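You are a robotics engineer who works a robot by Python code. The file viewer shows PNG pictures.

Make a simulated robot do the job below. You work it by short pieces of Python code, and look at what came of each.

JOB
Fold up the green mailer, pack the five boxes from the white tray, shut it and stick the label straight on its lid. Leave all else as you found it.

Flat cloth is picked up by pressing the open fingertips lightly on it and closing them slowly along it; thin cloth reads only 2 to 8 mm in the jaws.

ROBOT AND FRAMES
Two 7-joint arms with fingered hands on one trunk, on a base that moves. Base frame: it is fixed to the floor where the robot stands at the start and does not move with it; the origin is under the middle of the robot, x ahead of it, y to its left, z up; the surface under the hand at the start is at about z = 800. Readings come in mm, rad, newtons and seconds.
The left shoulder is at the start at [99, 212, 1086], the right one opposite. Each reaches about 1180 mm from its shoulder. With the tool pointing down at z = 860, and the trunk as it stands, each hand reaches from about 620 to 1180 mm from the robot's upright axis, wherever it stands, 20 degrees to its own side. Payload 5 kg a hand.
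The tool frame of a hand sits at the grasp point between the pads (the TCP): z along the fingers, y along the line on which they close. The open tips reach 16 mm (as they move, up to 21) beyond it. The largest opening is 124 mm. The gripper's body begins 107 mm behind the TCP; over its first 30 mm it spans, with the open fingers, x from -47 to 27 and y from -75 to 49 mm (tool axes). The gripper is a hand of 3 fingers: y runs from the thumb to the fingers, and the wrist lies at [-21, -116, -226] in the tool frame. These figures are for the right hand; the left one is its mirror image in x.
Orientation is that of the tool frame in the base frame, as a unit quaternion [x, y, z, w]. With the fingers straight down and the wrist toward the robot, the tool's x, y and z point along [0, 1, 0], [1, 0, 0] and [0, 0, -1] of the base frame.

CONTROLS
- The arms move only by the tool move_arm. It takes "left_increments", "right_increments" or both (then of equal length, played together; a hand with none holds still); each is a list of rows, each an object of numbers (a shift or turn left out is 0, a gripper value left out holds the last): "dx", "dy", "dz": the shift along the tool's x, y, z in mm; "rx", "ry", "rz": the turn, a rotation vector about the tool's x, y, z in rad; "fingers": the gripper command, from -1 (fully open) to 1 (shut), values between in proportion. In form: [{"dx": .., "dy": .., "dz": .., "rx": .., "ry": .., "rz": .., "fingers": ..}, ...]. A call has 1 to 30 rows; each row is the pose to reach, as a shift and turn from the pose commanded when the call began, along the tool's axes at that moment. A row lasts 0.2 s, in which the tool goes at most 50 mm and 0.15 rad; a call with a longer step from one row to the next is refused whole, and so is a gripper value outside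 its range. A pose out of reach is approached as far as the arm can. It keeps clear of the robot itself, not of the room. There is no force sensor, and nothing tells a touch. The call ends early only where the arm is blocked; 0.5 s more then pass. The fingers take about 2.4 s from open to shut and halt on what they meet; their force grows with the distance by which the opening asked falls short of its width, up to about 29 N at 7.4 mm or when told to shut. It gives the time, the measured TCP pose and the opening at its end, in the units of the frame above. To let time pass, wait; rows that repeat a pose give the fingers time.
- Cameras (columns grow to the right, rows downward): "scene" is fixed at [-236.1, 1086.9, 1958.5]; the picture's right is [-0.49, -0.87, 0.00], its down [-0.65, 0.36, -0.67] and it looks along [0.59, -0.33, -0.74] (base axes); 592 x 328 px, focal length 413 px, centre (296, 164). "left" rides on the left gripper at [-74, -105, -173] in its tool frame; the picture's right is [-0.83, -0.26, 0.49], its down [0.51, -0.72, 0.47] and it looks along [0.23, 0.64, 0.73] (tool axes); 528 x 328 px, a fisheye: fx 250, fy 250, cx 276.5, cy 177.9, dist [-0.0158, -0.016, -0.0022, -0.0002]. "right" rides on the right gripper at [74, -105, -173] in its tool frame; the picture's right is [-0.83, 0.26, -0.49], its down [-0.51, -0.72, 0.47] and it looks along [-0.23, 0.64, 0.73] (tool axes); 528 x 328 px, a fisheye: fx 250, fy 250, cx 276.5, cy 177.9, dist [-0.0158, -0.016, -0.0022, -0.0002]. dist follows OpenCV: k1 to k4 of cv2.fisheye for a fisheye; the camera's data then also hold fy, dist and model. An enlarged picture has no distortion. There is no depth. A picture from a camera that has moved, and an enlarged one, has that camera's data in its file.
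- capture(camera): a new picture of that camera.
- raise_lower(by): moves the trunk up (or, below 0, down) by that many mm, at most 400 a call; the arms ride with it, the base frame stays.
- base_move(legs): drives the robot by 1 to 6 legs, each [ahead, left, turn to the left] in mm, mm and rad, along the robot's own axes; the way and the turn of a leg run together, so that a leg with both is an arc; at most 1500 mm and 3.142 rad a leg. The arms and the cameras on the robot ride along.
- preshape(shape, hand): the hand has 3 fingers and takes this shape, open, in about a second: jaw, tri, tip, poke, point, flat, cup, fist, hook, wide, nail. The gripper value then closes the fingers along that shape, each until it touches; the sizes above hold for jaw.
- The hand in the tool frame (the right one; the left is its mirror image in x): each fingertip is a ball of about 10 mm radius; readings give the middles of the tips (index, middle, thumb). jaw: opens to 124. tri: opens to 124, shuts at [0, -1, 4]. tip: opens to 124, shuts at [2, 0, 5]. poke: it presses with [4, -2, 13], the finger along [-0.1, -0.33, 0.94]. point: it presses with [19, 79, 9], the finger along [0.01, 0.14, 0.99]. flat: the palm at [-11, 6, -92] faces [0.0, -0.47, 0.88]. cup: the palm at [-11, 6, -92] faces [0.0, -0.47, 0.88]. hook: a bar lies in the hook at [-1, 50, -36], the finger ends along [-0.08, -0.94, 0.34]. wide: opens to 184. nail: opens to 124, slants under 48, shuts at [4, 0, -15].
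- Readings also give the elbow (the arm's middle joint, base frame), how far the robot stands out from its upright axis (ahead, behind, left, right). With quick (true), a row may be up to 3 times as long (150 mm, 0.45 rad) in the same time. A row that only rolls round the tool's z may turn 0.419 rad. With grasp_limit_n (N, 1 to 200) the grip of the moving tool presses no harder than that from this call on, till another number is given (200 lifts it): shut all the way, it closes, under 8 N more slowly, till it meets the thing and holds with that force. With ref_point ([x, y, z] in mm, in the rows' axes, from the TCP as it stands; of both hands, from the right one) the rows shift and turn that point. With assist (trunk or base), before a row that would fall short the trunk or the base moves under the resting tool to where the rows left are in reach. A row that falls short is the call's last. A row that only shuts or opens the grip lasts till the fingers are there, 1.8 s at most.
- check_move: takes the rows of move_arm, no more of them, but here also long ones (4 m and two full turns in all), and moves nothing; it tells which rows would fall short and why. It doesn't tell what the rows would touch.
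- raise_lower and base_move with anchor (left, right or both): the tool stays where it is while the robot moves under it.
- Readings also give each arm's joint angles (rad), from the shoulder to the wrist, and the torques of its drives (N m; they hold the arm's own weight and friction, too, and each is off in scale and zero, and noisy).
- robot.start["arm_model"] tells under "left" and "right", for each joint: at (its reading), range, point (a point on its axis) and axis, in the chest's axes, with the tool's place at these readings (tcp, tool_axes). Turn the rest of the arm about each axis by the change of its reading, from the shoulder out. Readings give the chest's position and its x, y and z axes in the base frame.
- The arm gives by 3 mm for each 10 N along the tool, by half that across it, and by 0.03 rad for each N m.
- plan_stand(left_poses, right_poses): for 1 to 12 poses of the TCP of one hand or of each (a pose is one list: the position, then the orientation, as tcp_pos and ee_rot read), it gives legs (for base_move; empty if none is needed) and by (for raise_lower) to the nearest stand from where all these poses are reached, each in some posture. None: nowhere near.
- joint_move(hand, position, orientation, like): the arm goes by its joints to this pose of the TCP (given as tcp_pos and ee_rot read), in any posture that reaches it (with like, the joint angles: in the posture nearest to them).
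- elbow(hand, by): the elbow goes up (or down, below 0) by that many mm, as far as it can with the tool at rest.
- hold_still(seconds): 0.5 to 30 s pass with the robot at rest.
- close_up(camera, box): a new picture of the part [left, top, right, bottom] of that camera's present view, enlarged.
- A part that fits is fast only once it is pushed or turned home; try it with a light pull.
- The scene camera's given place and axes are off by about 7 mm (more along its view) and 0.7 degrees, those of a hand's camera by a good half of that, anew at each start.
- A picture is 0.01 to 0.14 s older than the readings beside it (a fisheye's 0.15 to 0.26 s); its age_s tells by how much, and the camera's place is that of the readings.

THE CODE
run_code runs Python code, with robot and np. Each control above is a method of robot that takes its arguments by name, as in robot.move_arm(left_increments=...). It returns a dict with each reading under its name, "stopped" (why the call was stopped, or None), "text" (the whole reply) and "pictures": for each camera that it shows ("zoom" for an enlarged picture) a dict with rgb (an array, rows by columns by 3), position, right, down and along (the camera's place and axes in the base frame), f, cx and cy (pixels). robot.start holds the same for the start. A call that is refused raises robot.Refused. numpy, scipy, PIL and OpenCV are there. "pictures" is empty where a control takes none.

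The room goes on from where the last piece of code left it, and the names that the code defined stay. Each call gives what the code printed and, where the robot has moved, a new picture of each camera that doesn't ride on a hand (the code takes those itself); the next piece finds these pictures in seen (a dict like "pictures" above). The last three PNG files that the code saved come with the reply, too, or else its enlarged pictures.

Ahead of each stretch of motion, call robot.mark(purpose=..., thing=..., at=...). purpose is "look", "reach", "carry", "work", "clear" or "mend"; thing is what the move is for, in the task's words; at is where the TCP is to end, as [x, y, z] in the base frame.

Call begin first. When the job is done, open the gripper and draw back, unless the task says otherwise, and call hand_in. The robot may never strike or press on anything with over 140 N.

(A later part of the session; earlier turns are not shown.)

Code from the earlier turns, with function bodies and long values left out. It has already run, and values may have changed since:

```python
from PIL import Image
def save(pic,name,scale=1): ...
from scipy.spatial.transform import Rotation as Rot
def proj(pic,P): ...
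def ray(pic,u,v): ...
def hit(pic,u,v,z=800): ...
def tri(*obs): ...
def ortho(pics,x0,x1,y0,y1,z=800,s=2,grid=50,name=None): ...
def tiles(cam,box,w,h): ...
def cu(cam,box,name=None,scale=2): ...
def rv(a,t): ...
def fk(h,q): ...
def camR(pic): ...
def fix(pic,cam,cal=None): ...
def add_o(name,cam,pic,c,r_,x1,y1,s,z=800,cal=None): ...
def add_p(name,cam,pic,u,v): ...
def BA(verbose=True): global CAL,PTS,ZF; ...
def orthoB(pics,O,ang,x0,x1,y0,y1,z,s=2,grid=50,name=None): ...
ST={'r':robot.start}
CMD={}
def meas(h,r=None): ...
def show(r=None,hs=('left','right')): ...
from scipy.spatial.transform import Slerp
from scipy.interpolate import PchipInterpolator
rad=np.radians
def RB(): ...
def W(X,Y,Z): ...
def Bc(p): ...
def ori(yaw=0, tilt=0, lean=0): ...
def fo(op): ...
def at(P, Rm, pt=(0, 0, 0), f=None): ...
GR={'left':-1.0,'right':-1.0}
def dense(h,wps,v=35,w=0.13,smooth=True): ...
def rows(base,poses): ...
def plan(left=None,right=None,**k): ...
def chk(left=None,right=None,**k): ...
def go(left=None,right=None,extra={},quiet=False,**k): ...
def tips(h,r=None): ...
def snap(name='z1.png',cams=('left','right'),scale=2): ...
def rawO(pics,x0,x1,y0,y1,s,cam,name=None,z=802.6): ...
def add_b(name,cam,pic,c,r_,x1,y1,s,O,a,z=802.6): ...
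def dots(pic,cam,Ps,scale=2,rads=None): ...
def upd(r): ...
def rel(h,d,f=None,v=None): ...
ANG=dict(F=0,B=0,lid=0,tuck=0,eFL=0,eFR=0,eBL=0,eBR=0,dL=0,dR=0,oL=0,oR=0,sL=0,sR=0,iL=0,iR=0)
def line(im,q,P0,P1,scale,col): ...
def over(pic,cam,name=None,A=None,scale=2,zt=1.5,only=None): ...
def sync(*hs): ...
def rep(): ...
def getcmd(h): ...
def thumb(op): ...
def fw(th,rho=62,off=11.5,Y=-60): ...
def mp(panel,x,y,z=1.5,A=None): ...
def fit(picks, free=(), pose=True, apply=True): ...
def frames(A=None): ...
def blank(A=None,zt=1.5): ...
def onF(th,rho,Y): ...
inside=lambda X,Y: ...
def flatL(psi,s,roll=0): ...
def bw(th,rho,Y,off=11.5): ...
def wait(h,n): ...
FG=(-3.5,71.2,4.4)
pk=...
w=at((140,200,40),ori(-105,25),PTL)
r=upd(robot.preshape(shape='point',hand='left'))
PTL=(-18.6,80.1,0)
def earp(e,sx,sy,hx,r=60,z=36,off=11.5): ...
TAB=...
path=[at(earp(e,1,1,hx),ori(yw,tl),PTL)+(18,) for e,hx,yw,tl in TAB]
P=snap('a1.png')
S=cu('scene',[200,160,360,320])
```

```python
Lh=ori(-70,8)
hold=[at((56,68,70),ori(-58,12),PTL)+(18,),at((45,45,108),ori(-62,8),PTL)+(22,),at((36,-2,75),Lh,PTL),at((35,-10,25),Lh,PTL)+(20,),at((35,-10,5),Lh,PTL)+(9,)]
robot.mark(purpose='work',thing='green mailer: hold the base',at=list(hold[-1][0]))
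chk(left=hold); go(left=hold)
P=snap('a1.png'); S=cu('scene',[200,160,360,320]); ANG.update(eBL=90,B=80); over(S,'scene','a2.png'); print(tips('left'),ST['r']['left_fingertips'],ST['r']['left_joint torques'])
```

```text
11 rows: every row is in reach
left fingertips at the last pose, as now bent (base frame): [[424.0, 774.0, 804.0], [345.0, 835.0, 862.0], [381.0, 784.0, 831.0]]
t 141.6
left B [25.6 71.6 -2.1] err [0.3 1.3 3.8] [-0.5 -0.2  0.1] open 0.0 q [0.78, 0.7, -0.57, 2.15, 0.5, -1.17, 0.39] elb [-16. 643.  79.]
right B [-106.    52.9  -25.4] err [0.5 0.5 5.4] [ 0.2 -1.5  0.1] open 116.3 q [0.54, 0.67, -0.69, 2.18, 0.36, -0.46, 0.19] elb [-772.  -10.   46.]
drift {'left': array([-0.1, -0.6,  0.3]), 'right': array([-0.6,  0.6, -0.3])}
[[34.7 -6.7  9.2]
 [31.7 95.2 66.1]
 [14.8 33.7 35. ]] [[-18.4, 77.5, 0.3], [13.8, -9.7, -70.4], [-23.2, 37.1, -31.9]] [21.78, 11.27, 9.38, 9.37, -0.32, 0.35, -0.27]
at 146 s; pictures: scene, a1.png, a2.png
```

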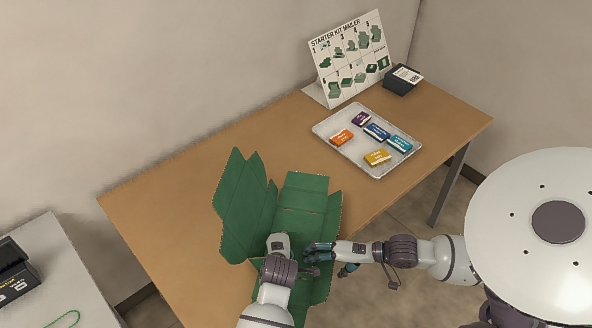

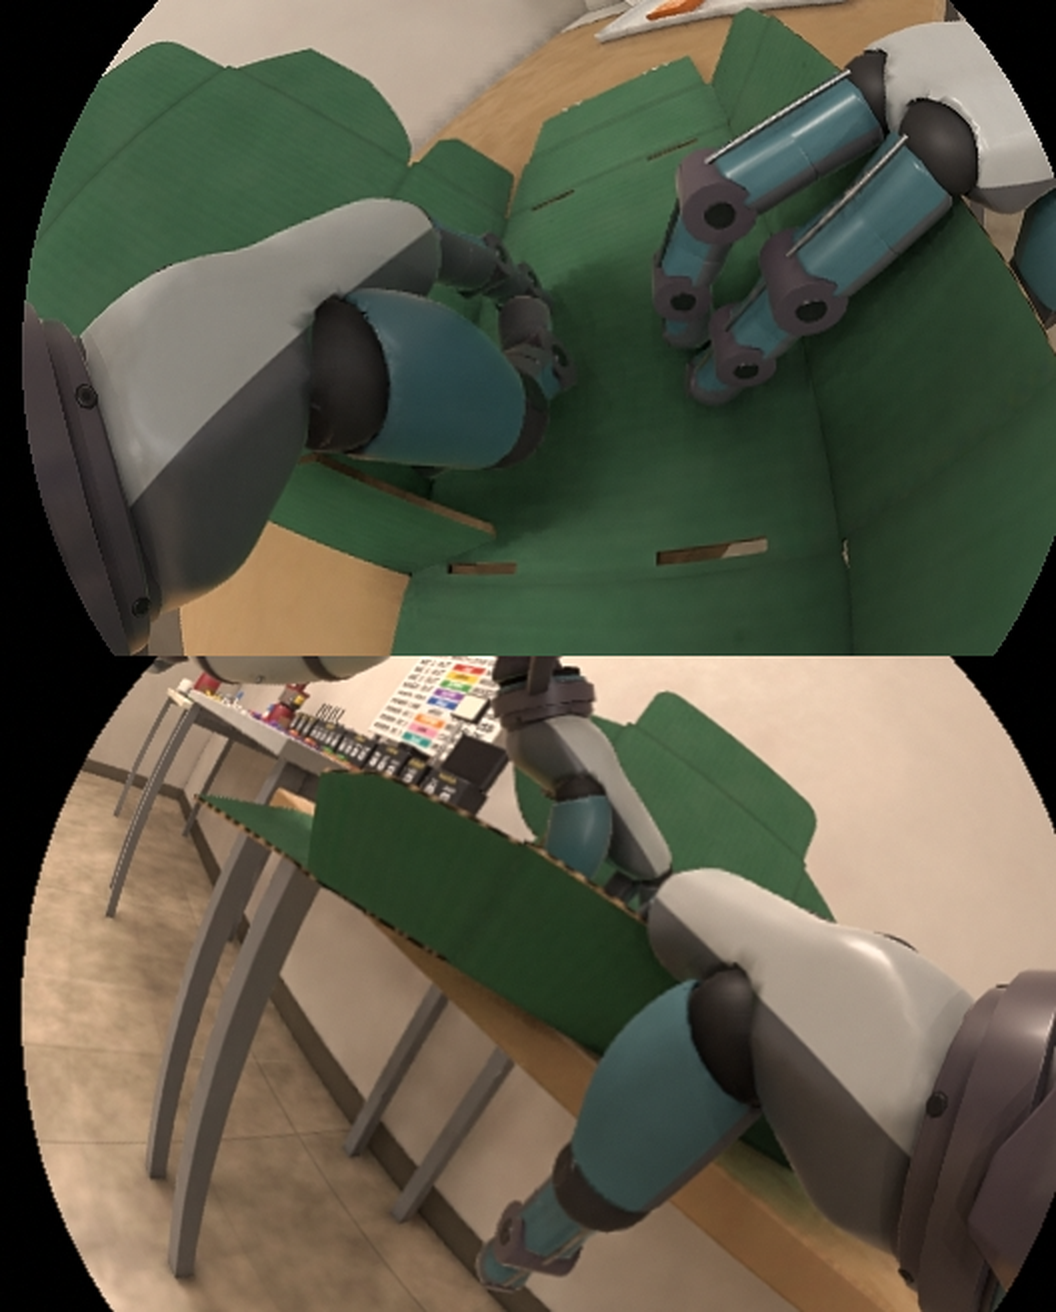

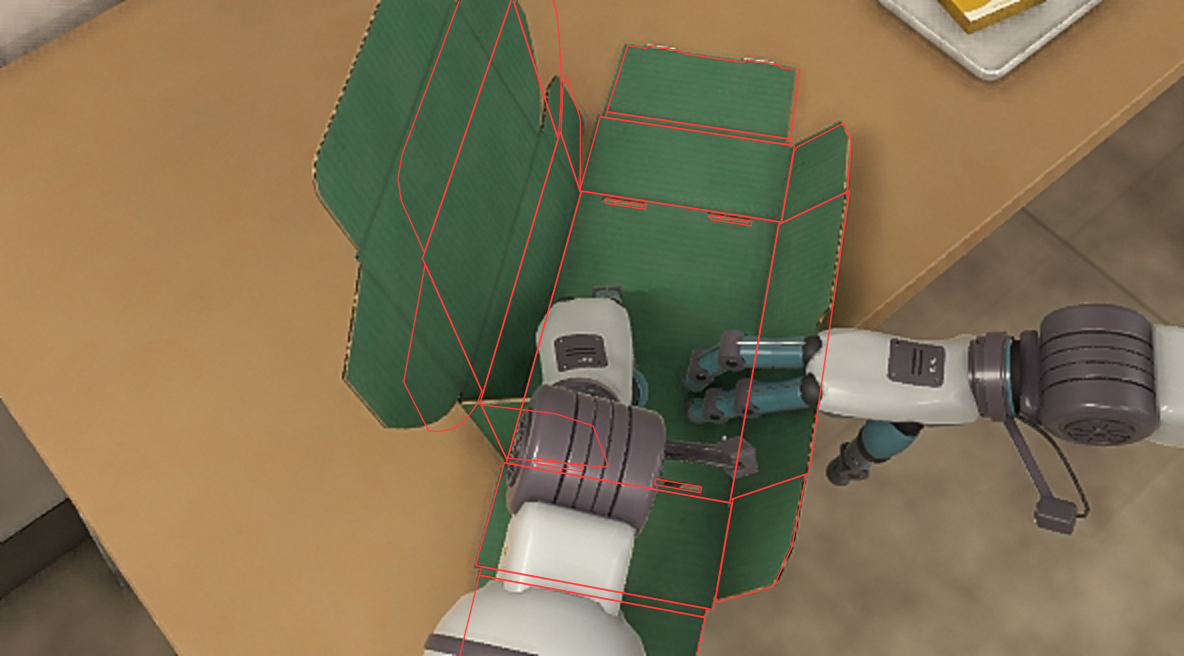

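```python
ANG.update(B=70,eBL=98)
pk=[(S,'scene',2,626,45,'iR',79,-296,3),(S,'scene',2,797,69,'iR',-79,-296,3),(S,'scene',2,357,256,'lid',330.5,118,1.5),(S,'scene',2,343,378,'dL',298,190,1.5),(S,'scene',2,460,402,'B',165,125.5,1.5),(S,'scene',2,556,77,'eBR',146.5,-205.5,1.5),
(P['left'],'left',2,712,551,'base',-44.7,122,3),(P['left'],'left',2,482,569,'base',44.7,122,3),(P['left'],'left',2,494,533,'eBL',91,205.5,1.5),(P['left'],'left',2,232,67,'lid',330.5,-118,3),(P['left'],'left',2,410,163,'B',167,-118,3)]
fit(pk,['B','lid','eBL','eBR'])
over(P['left'],'left','a1.png')
CL=(0,0,3)
out=[at((-62,50,32),ori(0,32),FG)+(18,),at((-100,35,80),ori(0,34),FG,-1),at((-150,10,108),ori(0,38),FG,-0.8),at((-175,-12,62),ori(0,48),CL,0.3),at(fw(50,60,15,-15),ori(0,50),CL,1)]
chk(right=out+[at(fw(146,58,15,-15),ori(0,38),CL)]);
```

```text
shift [ 0.7 -0.6  0.1] {'B': 69.5, 'lid': -0.6, 'eBL': 93.4, 'eBR': -11.3} res [1.3 1.5 1.2 1.2 0.6 0.4 1.  0.7 0.2 1.5 2.1]
pose [397.7 752.1 800. ] 50.674193671691725
17 rows: every row is in reach
right fingertips at the last pose, as now bent (base frame): [[408.0, 754.0, 883.0], [431.0, 743.0, 889.0], [345.0, 664.0, 802.0]]
at 148 s; pictures: scene, a1.png
```

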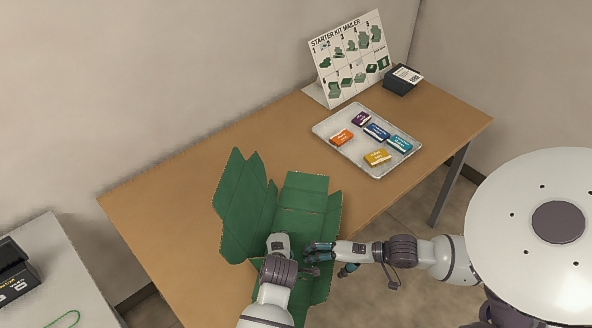

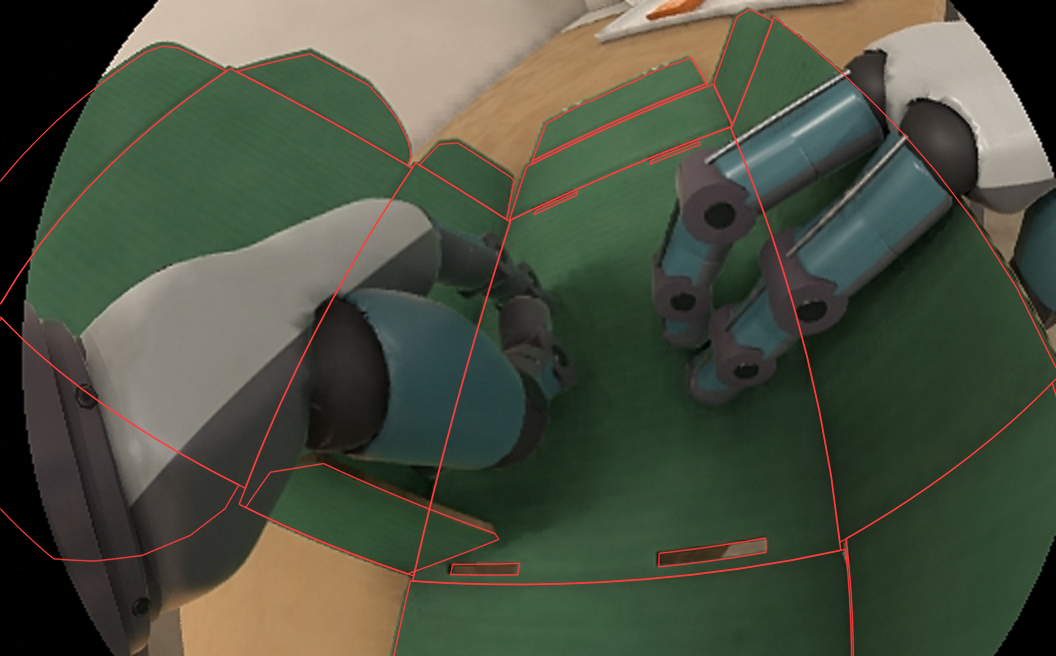

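```python
out=[at((-62,50,32),ori(0,32),FG)+(18,),at((-100,35,80),ori(0,34),FG,-1),at((-160,10,108),ori(0,38),FG,-0.7),at((-195,-12,55),ori(0,48),CL,0.4),at((-172,-15,48),ori(0,50),CL,1)]
arc=[at(fw(th,rho,15,-15),ori(0,tl),CL)+(14,) for th,rho,tl in ((72,62,48),(92,61,46),(112,60,44),(130,59,41),(147,58,38))]
robot.mark(purpose='work',thing='green mailer: front wall',at=list(arc[-1][0]))
go(right=out+arc,left=[rel('left',(0,0,-2))])
P=snap('a1.png'); S=cu('scene',[200,160,360,320]); ANG.update(F=146); over(S,'scene','a2.png'); print(tips('right'),tips('left'))
```

```text
t 153.9
left B [25.7 70.2 -3.7] err [ 1.4 -0.6  4.3] [-1.6 -0.4  0.4] open 0.0 q [0.77, 0.69, -0.57, 2.15, 0.49, -1.15, 0.4] elb [-22. 647.  73.]
right B [-49.7 -12.9  53.3] err [-4.3  2.9  5.5] [ 0.1 -0.3  0.3] open 0.1 q [0.79, 0.69, -0.72, 2.13, 0.47, -0.52, 0.28] elb [-711.  -75.   72.]
drift {'left': array([-0.2,  0. , -0.2]), 'right': array([ 0.5, -0.7, -0.3])}
[[-44.1  -3.9  52.8]
 [-46.6 -27.1  51.1]
 [-53.4 -13.4  47.7]] [[37.2 -7.9  9.5]
 [31.5 95.1 64.1]
 [15.  32.9 34. ]]
at 154 s; pictures: scene, a1.png, a2.png
```

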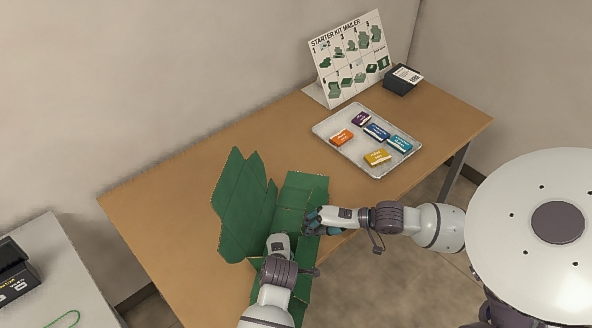

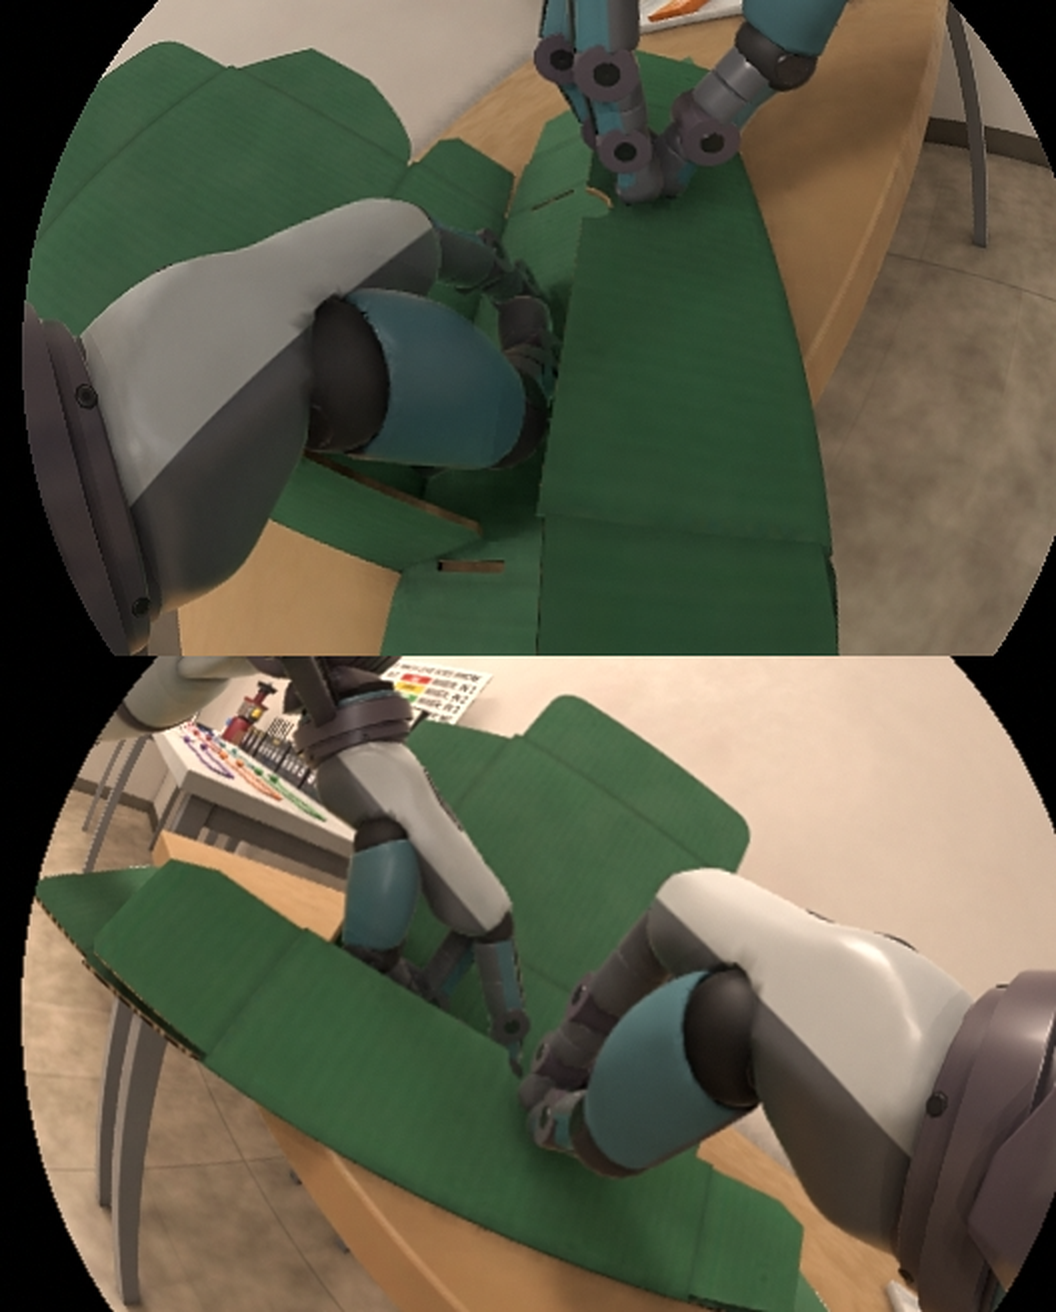

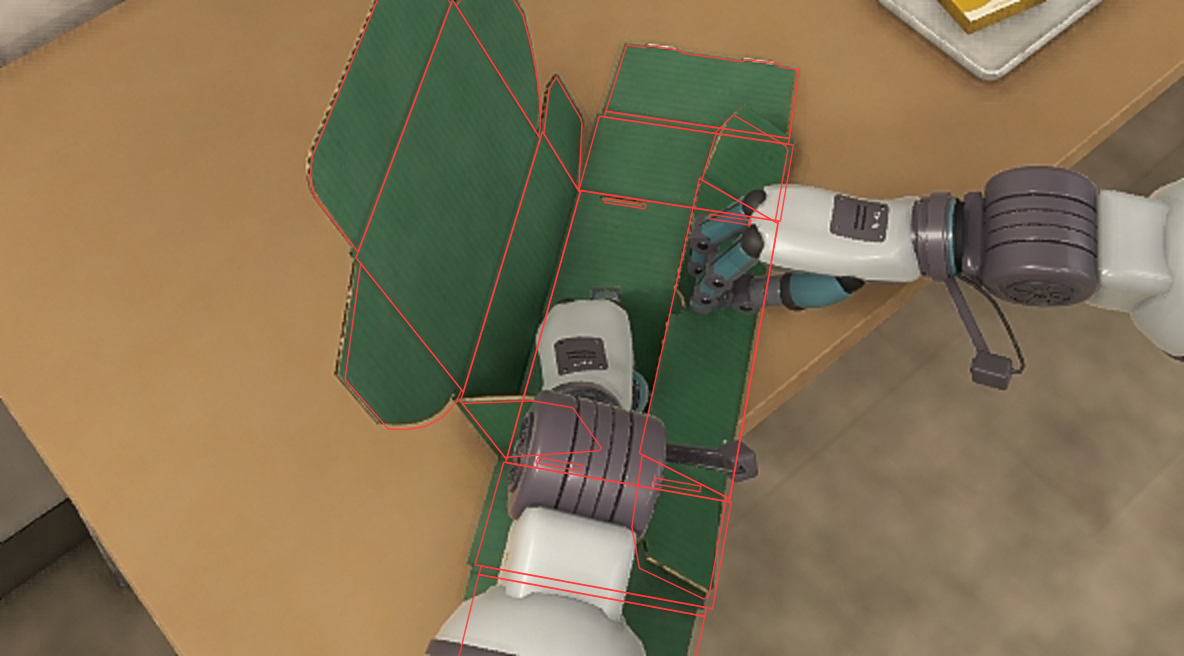

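```python
Rh=ori(0,11)
rr=[at(fw(th,60,15,-15),ori(0,tl),CL)+(20,) for th,tl in ((122,40),(95,42),(68,42))]+[at((-128,-15,92),ori(0,34),CL,0.6),at((-60,-14,112),ori(0,18),FG,-0.6),at((-28,-12,60),Rh,FG,-1),at((-25,-12,24),Rh,FG)+(20,),at((-25,-12,5),Rh,FG)+(9,)]
robot.mark(purpose='work',thing='green mailer: hold the base',at=list(rr[-1][0]))
chk(right=rr); go(right=rr)
ll=[at((35,-5,50),ori(-70,8),PTL)+(25,),at((20,60,125),ori(-72,12),PTL),at((-70,185,115),ori(-72,18),PTL),at((-128,192,70),ori(-72,20),PTL),at((-130,188,38),ori(-72,20),PTL)+(20,)]
robot.mark(purpose='reach',thing='green mailer: left front ear',at=list(ll[-1][0]))
chk(left=ll)
P=snap('a1.png'); S=cu('scene',[200,160,360,320]); ANG.update(F=75); over(S,'scene','a2.png'); print(tips('right'),tips('left'))
```

```text
19 rows: every row is in reach
right fingertips at the last pose, as now bent (base frame): [[340.0, 682.0, 792.0], [356.0, 665.0, 793.0], [341.0, 668.0, 793.0]]
t 158.2
left B [24.5 72.3 -3.2] err [-0.7  0.4  5.5] [-1.8 -0.3  0.3] open 0.0 q [0.77, 0.69, -0.57, 2.15, 0.49, -1.15, 0.4] elb [-21. 651.  75.]
right B [-96.2  -4.7  17.4] err [ 1.6  2.6 20.9] [-1.  3. -0.] open 108.9 q [1.0, 0.69, -0.84, 2.16, 0.65, -1.13, 0.3] elb [-655. -124.  108.]
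drift {'left': array([ 0.8,  1. , -0.7]), 'right': array([-2.1,  1.2,  0.7])}
13 rows: left hand would fall short: row 7, 8, 9, 10, 11, 12, 13 (row 7: joint 4 at its end (1 is at the shoulder); short by 27.0 mm and 0.017 rad; the last pose is in reach with the trunk moved by 50.0 mm; with assist the robot looks for a place from which the rows are in reach)
left fingertips at the last pose, as now bent (base frame): [[168.0, 771.0, 836.0], [82.0, 839.0, 874.0], [120.0, 784.0, 854.0]]
[[ -29.2    4.5   22.7]
 [ -28.5  -20.9   22.6]
 [-155.2   -5.3    5.7]] [[31.7 -6.6 10.4]
 [30.3 97.4 64.5]
 [13.7 35.1 34.7]]
at 159 s; pictures: scene, a1.png, a2.png
```

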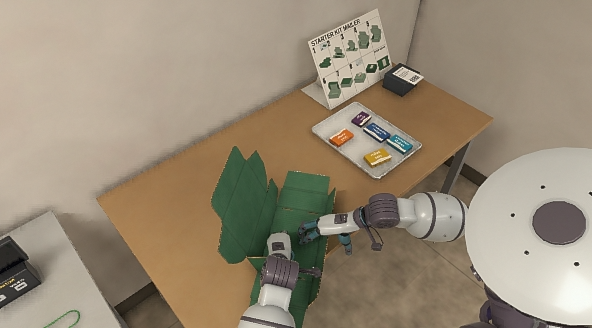

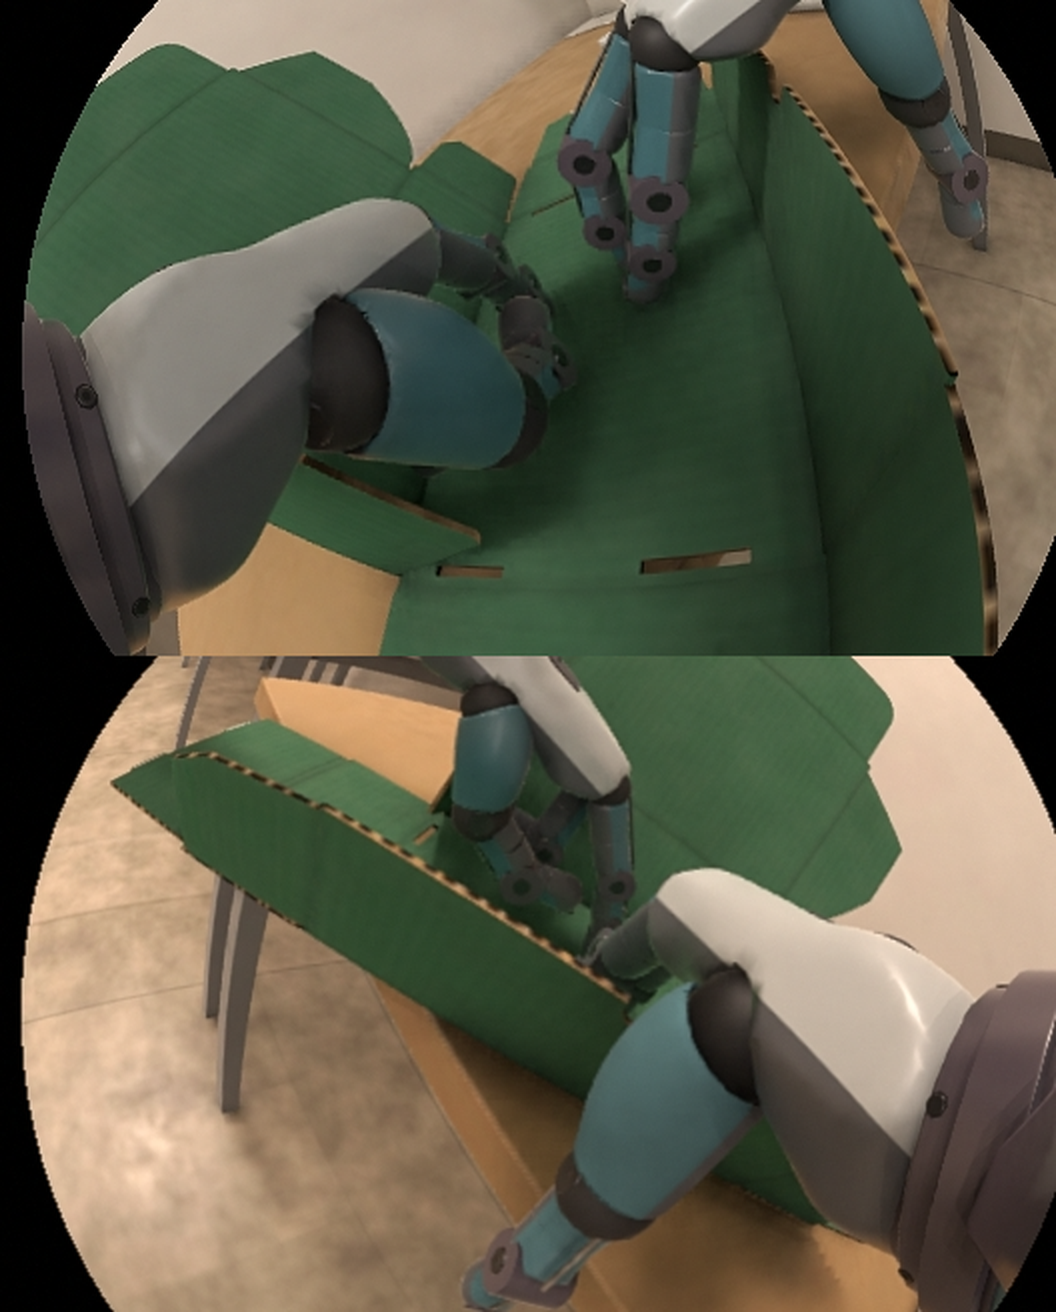

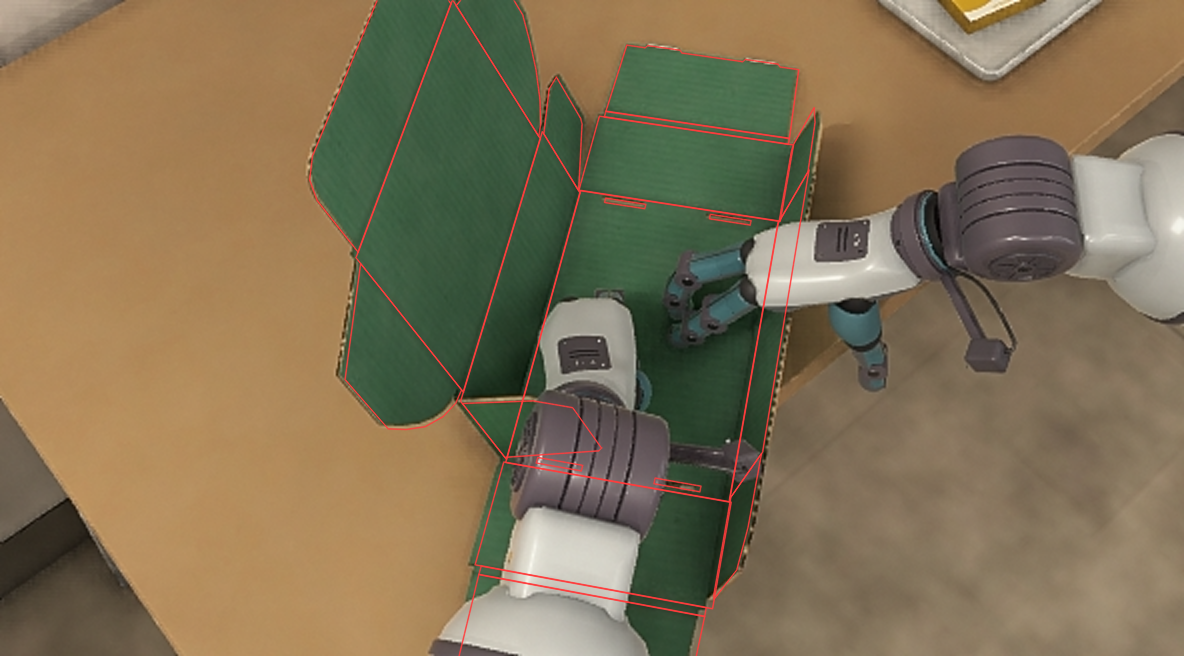

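```python
r=upd(robot.hold_still(seconds=0.5)); rep(); print(tips('right'),r['right_fingertips'],r['right_joint torques'],[inside(*t[:2]) for t in tips('right')])
a=cu('right',[170,220,290,328],'a1.png',1.5)
```

```text
t 159.2
left B [24.  69.7 -3.7] err [-0.7 -1.3  4.5] [-1.7 -0.3  0.2] open 118.9 q [0.77, 0.69, -0.57, 2.15, 0.49, -1.15, 0.4] elb [-20. 644.  74.]
right B [-96.5  -7.6   1.7] err [-0.7  0.6  6.6] [-0.6 -1.8 -0. ] open 117.6 q [0.94, 0.71, -0.83, 2.15, 0.6, -1.0, 0.29] elb [-684. -113.  101.]
drift {'left': array([-0.5, -0.8,  0.5]), 'right': array([ 2. , -0.9, -1.3])}
[[ -25.5    0.1   13. ]
 [ -23.8  -23.    14.9]
 [-166.1   -7.4  -15.9]] [[7.6, 71.8, 4.6], [-15.5, 73.8, 3.3], [0.3, -71.7, 1.8]] [19.47, 9.1, 7.86, 4.52, 0.13, -0.52, 0.83] [81.04049643113744, 96.39975988644976, -25.930833071332692]
at 162 s; pictures: scene, a1.png
```

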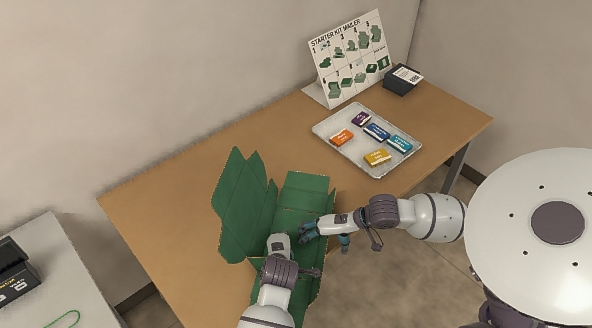

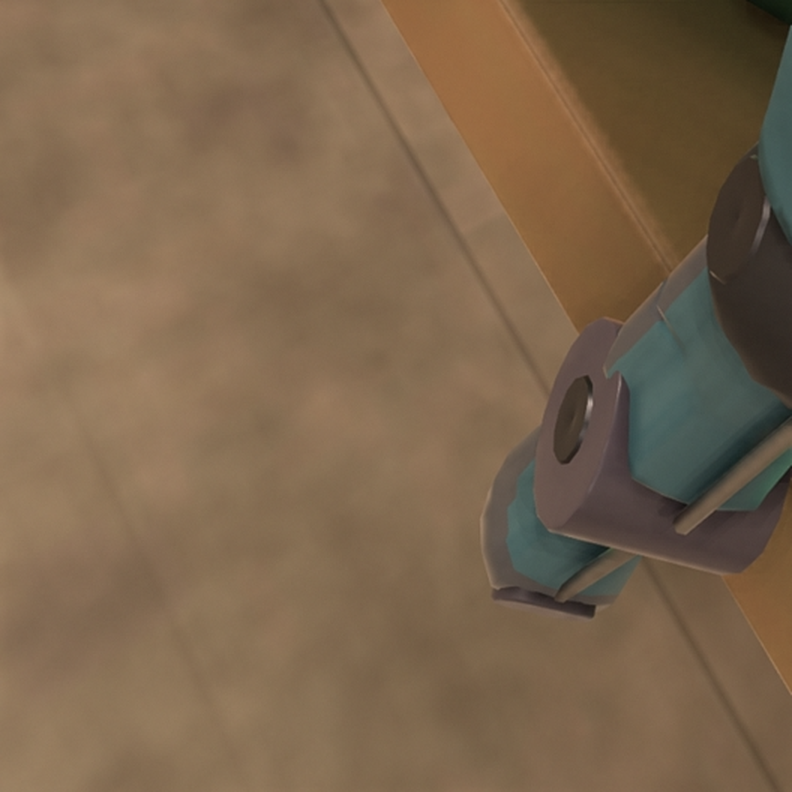

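```python
def dense(h,wps,v=35,w=0.13,smooth=True):
    ps=[CMD[h][0]]+[x[0] for x in wps]; Rs=[CMD[h][1]]+[x[1] for x in wps]; fs=[GR[h]]
    for x in wps: fs.append(fs[-1] if len(x)<3 or x[2] is None else x[2])
    t=[0]
    for i in range(len(wps)):
        vv=wps[i][3] if len(wps[i])>3 else v
        t.append(t[-1]+max(np.linalg.norm(ps[i+1]-ps[i])/vv,Rot.from_matrix(Rs[i].T@Rs[i+1]).magnitude()/w,abs(fs[i+1]-fs[i])/0.155,1e-3))
    t=np.array(t); ps=np.array(ps)
    P=PchipInterpolator(t,ps) if smooth and len(t)>2 else (lambda s:np.array([np.interp(s,t,ps[:,k]) for k in range(3)]).T)
    S=Slerp(t,Rot.from_matrix(np.array(Rs)))
    def g(n):
        s=np.minimum(np.linspace(0,t[-1],n+1)[1:],t[-1]); return [(p,m,float(f)) for p,m,f in zip(P(s),S(s).as_matrix(),np.interp(s,t,fs))]
    n=max(1,int(np.ceil(t[-1]-1e-6)))
    while True:
        q=[(CMD[h][0],CMD[h][1],0)]+g(n)
        if max(np.linalg.norm(q[i+1][0]-q[i][0]) for i in range(n))<49 and max(Rot.from_matrix(q[i][1].T@q[i+1][1]).magnitude() for i in range(n))<0.149: break
        n+=1
    return n,g
P=snap('a1.png'); S=cu('scene',[200,160,360,320])
ANG.update(eFL=-5,eFR=-5)
pk=[(S,'scene',2,627,45,'iR',79,-296,3),(S,'scene',2,798,69,'iR',-79,-296,3),(S,'scene',2,355,252,'lid',330.5,118,1.5),(S,'scene',2,337,374,'dL',298,190,1.5),(S,'scene',2,817,111,'eFR',-146.5,-205.5,1.5),(S,'scene',2,741,571,'eFL',-146.5,205.5,1.5)]
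Image.fromarray(np.vstack([over(P['left'],'left'),over(P['right'],'right')])).save('a1.png')
```

```text
at 166 s; pictures: a1.png
```

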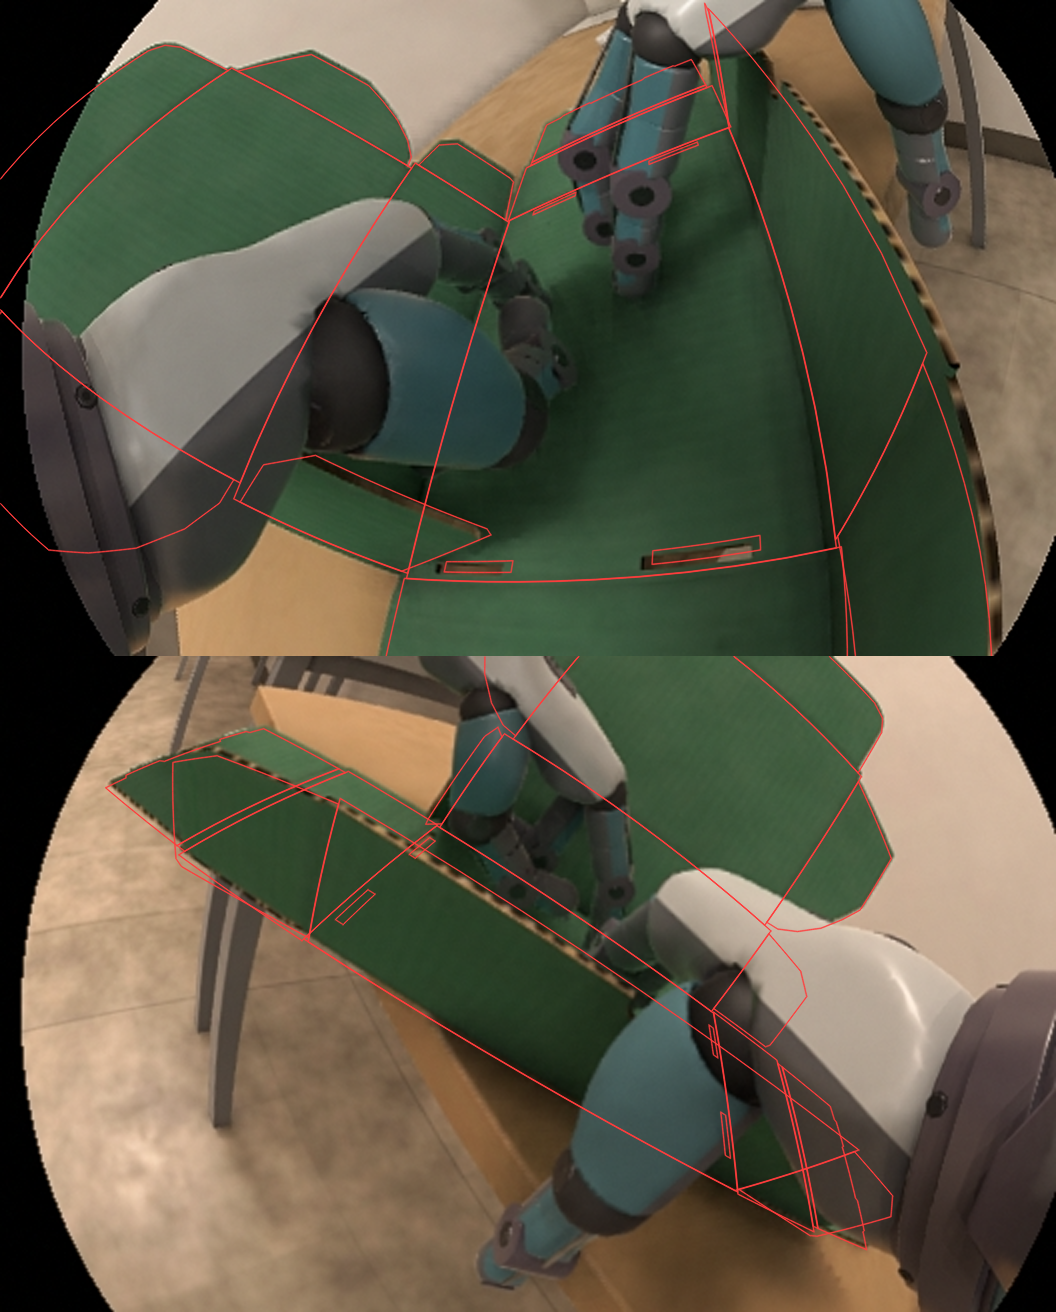

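```python
pk+=[(P['left'],'left',2,955,367,'F',-165.5,125.5,1.5),(P['left'],'left',2,697,558,'base',-44.7,122,3),(P['left'],'left',2,471,570,'base',44.7,122,3),(P['right'],'right',2,172,752-656,'eFL',-146.5,205.5,1.5),(P['right'],'right',2,109,782-656,'iL',-79,296,3)]
fit(pk,['F','B','eFL','eFR'])
ll=[at((35,-5,50),ori(-75,8),PTL)+(25,),at((20,70,125),ori(-88,12),PTL),at((-75,195,118),ori(-102,18),PTL),at((-122,194,75),ori(-102,20),PTL),at((-122,188,38),ori(-102,20),PTL)+(20,)]
TAB=[(0,91,-102,20),(20,88,-102,20),(45,88,-102,20),(70,89,-103,20),(95,91,-105,19),(120,94,-108,18),(140,96,-110,18),(156,97,-112,18)]
path=[at(earp(e,-1,1,hx),ori(yw,tl),PTL)+(18,) for e,hx,yw,tl in TAB]
chk(left=ll+path);
```

```text
shift [ 1.6  1.  -0.5] {'F': 69.5, 'B': 69.6, 'eFL': -0.7, 'eFR': 1.9} res [1.  1.4 3.  3.  0.8 2.2 0.4 1.2 1.6 3.4 0.4]
pose [398.  753.9 800. ] 50.1420798706738
24 rows: every row is in reach
left fingertips at the last pose, as now bent (base frame): [[298.0, 757.0, 835.0], [279.0, 864.0, 875.0], [272.0, 797.0, 853.0]]
at 168 s; pictures: scene
```

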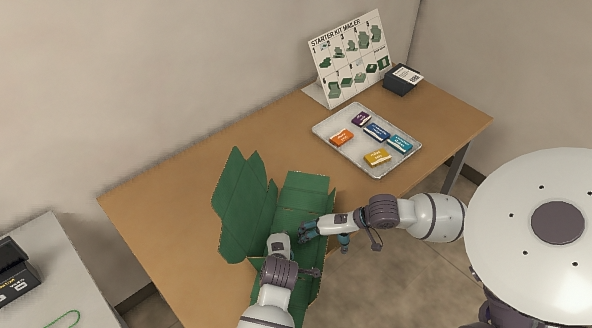

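```python
ll=[at((35,-5,50),ori(-75,8),PTL)+(25,),at((20,70,125),ori(-88,12),PTL),at((-80,195,118),ori(-102,18),PTL),at((-134,196,78),ori(-102,20),PTL),at((-130,190,40),ori(-102,20),PTL)+(20,)]
TAB=[(0,96,-102,20),(20,93,-102,20),(45,93,-102,20),(70,94,-103,20),(95,95,-105,19),(120,96,-108,18),(140,97,-110,18),(157,97,-112,18)]
path=[at(earp(e,-1,1,hx,z=40),ori(yw,tl),PTL)+(18,) for e,hx,yw,tl in TAB]
robot.mark(purpose='work',thing='green mailer: left front ear',at=list(path[-1][0]))
go(left=ll+path)
P=snap('a1.png'); S=cu('scene',[200,160,360,320]); ANG.update(eFL=157); over(S,'scene','a2.png'); print(tips('left'))
Image.fromarray(np.vstack([over(P['left'],'left'),over(P['right'],'right')])).save('a1.png')
```

```text
t 174.6
left B [-16.8 139.5  15.8] err [0.6 1.3 0.7] [-0.   0.1  0.2] open 0.2 q [0.78, 1.0, -0.6, 2.11, 1.48, -0.8, -0.61] elb [ 24. 741. 178.]
right B [-97.7  -9.    1.4] err [-0.9  0.5  5.8] [-0.6 -2.4  0.2] open 115.4 q [0.94, 0.72, -0.84, 2.16, 0.6, -0.99, 0.3] elb [-686. -120.  102.]
drift {'left': array([-0.2, -0.2, -0.1]), 'right': array([0.6, 0.6, 0.4])}
[[-61.9  78.1  39.8]
 [  7.6 163.2  79.7]
 [-47.7 124.6  57.7]]
at 179 s; pictures: scene, a2.png, a1.png
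```

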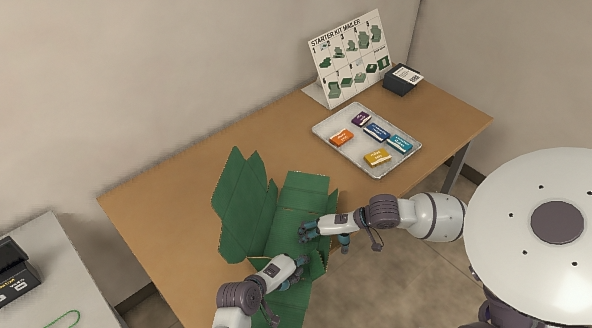

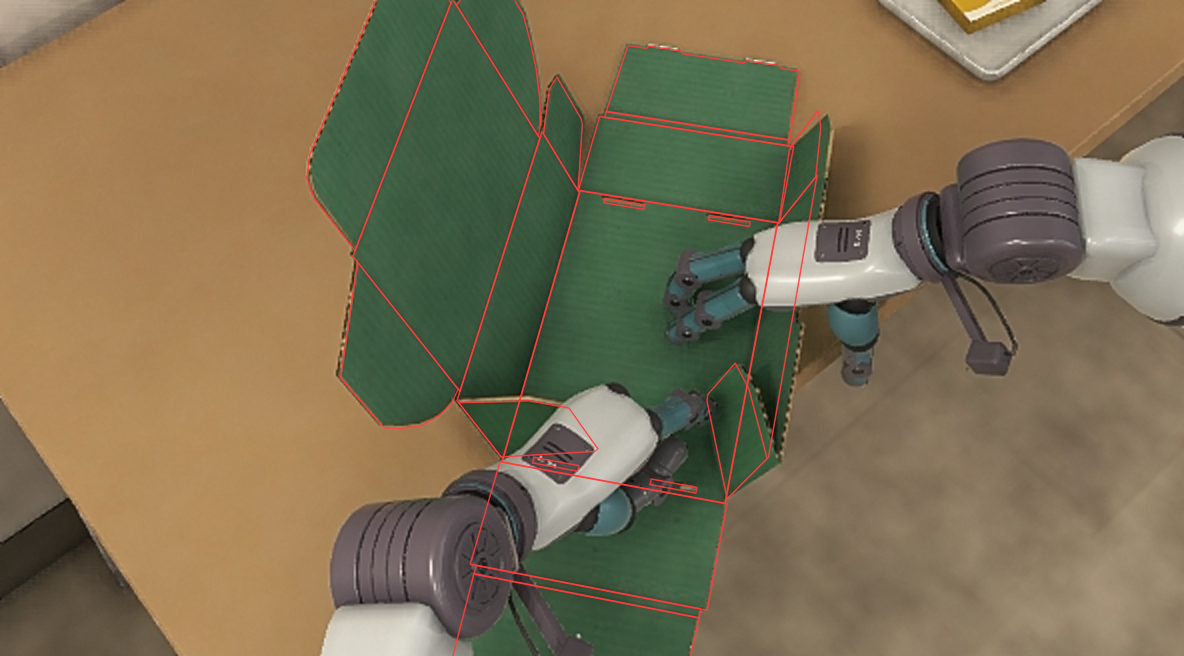

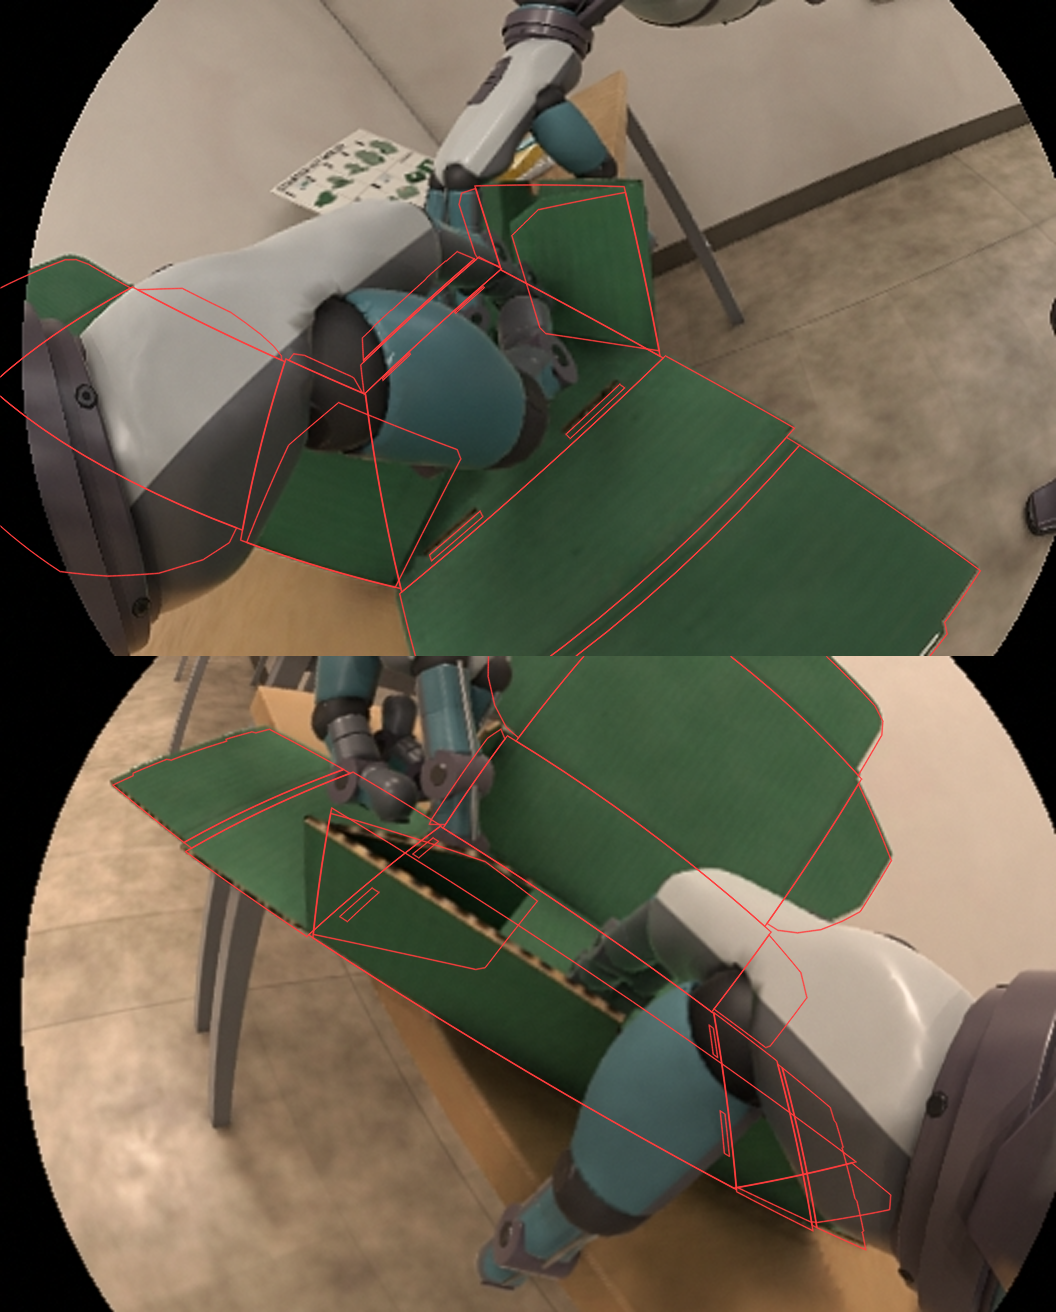

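```python
ll=[at(earp(e,-1,1,97,z=zz),ori(yw,18),PTL)+(22,) for e,yw,zz in ((135,-110,44),(110,-106,50),(85,-100,56),(60,-96,64))]+[at((-50,230,95),ori(-92,22),PTL)]
robot.mark(purpose='clear',thing='green mailer: left front ear',at=list(ll[-1][0]))
go(left=ll)
P=snap('a1.png'); S=cu('scene',[200,160,360,320]); ANG.update(eFL=85); over(S,'scene','a2.png'); print(tips('left'))
Image.fromarray(np.vstack([over(P['left'],'left'),over(P['right'],'right')])).save('a1.png')
```

```text
t 182.9
left B [-28.4 306.9  63.9] err [ 0.1  3.4 -1.4] [-0.2  0.1  0.1] open 118.7 q [0.96, 1.69, -1.17, 2.44, -0.06, -0.06, 1.17] elb [  6. 875. 461.]
right B [-98.1  -9.1   1.4] err [-1.3  0.9  6. ] [-0.5 -2.2  0.1] open 115.2 q [0.94, 0.72, -0.84, 2.16, 0.6, -0.99, 0.3] elb [-686. -120.  102.]
drift {'left': array([ 0.3, -0.1,  0.3]), 'right': array([-0.1, -0.5, -0.2])}
[[-49.2 236.6  93.1]
 [-13.3 341.9 125.4]
 [-52.3 285.4 107.5]]
at 187 s; pictures: scene, a2.png, a1.png
```

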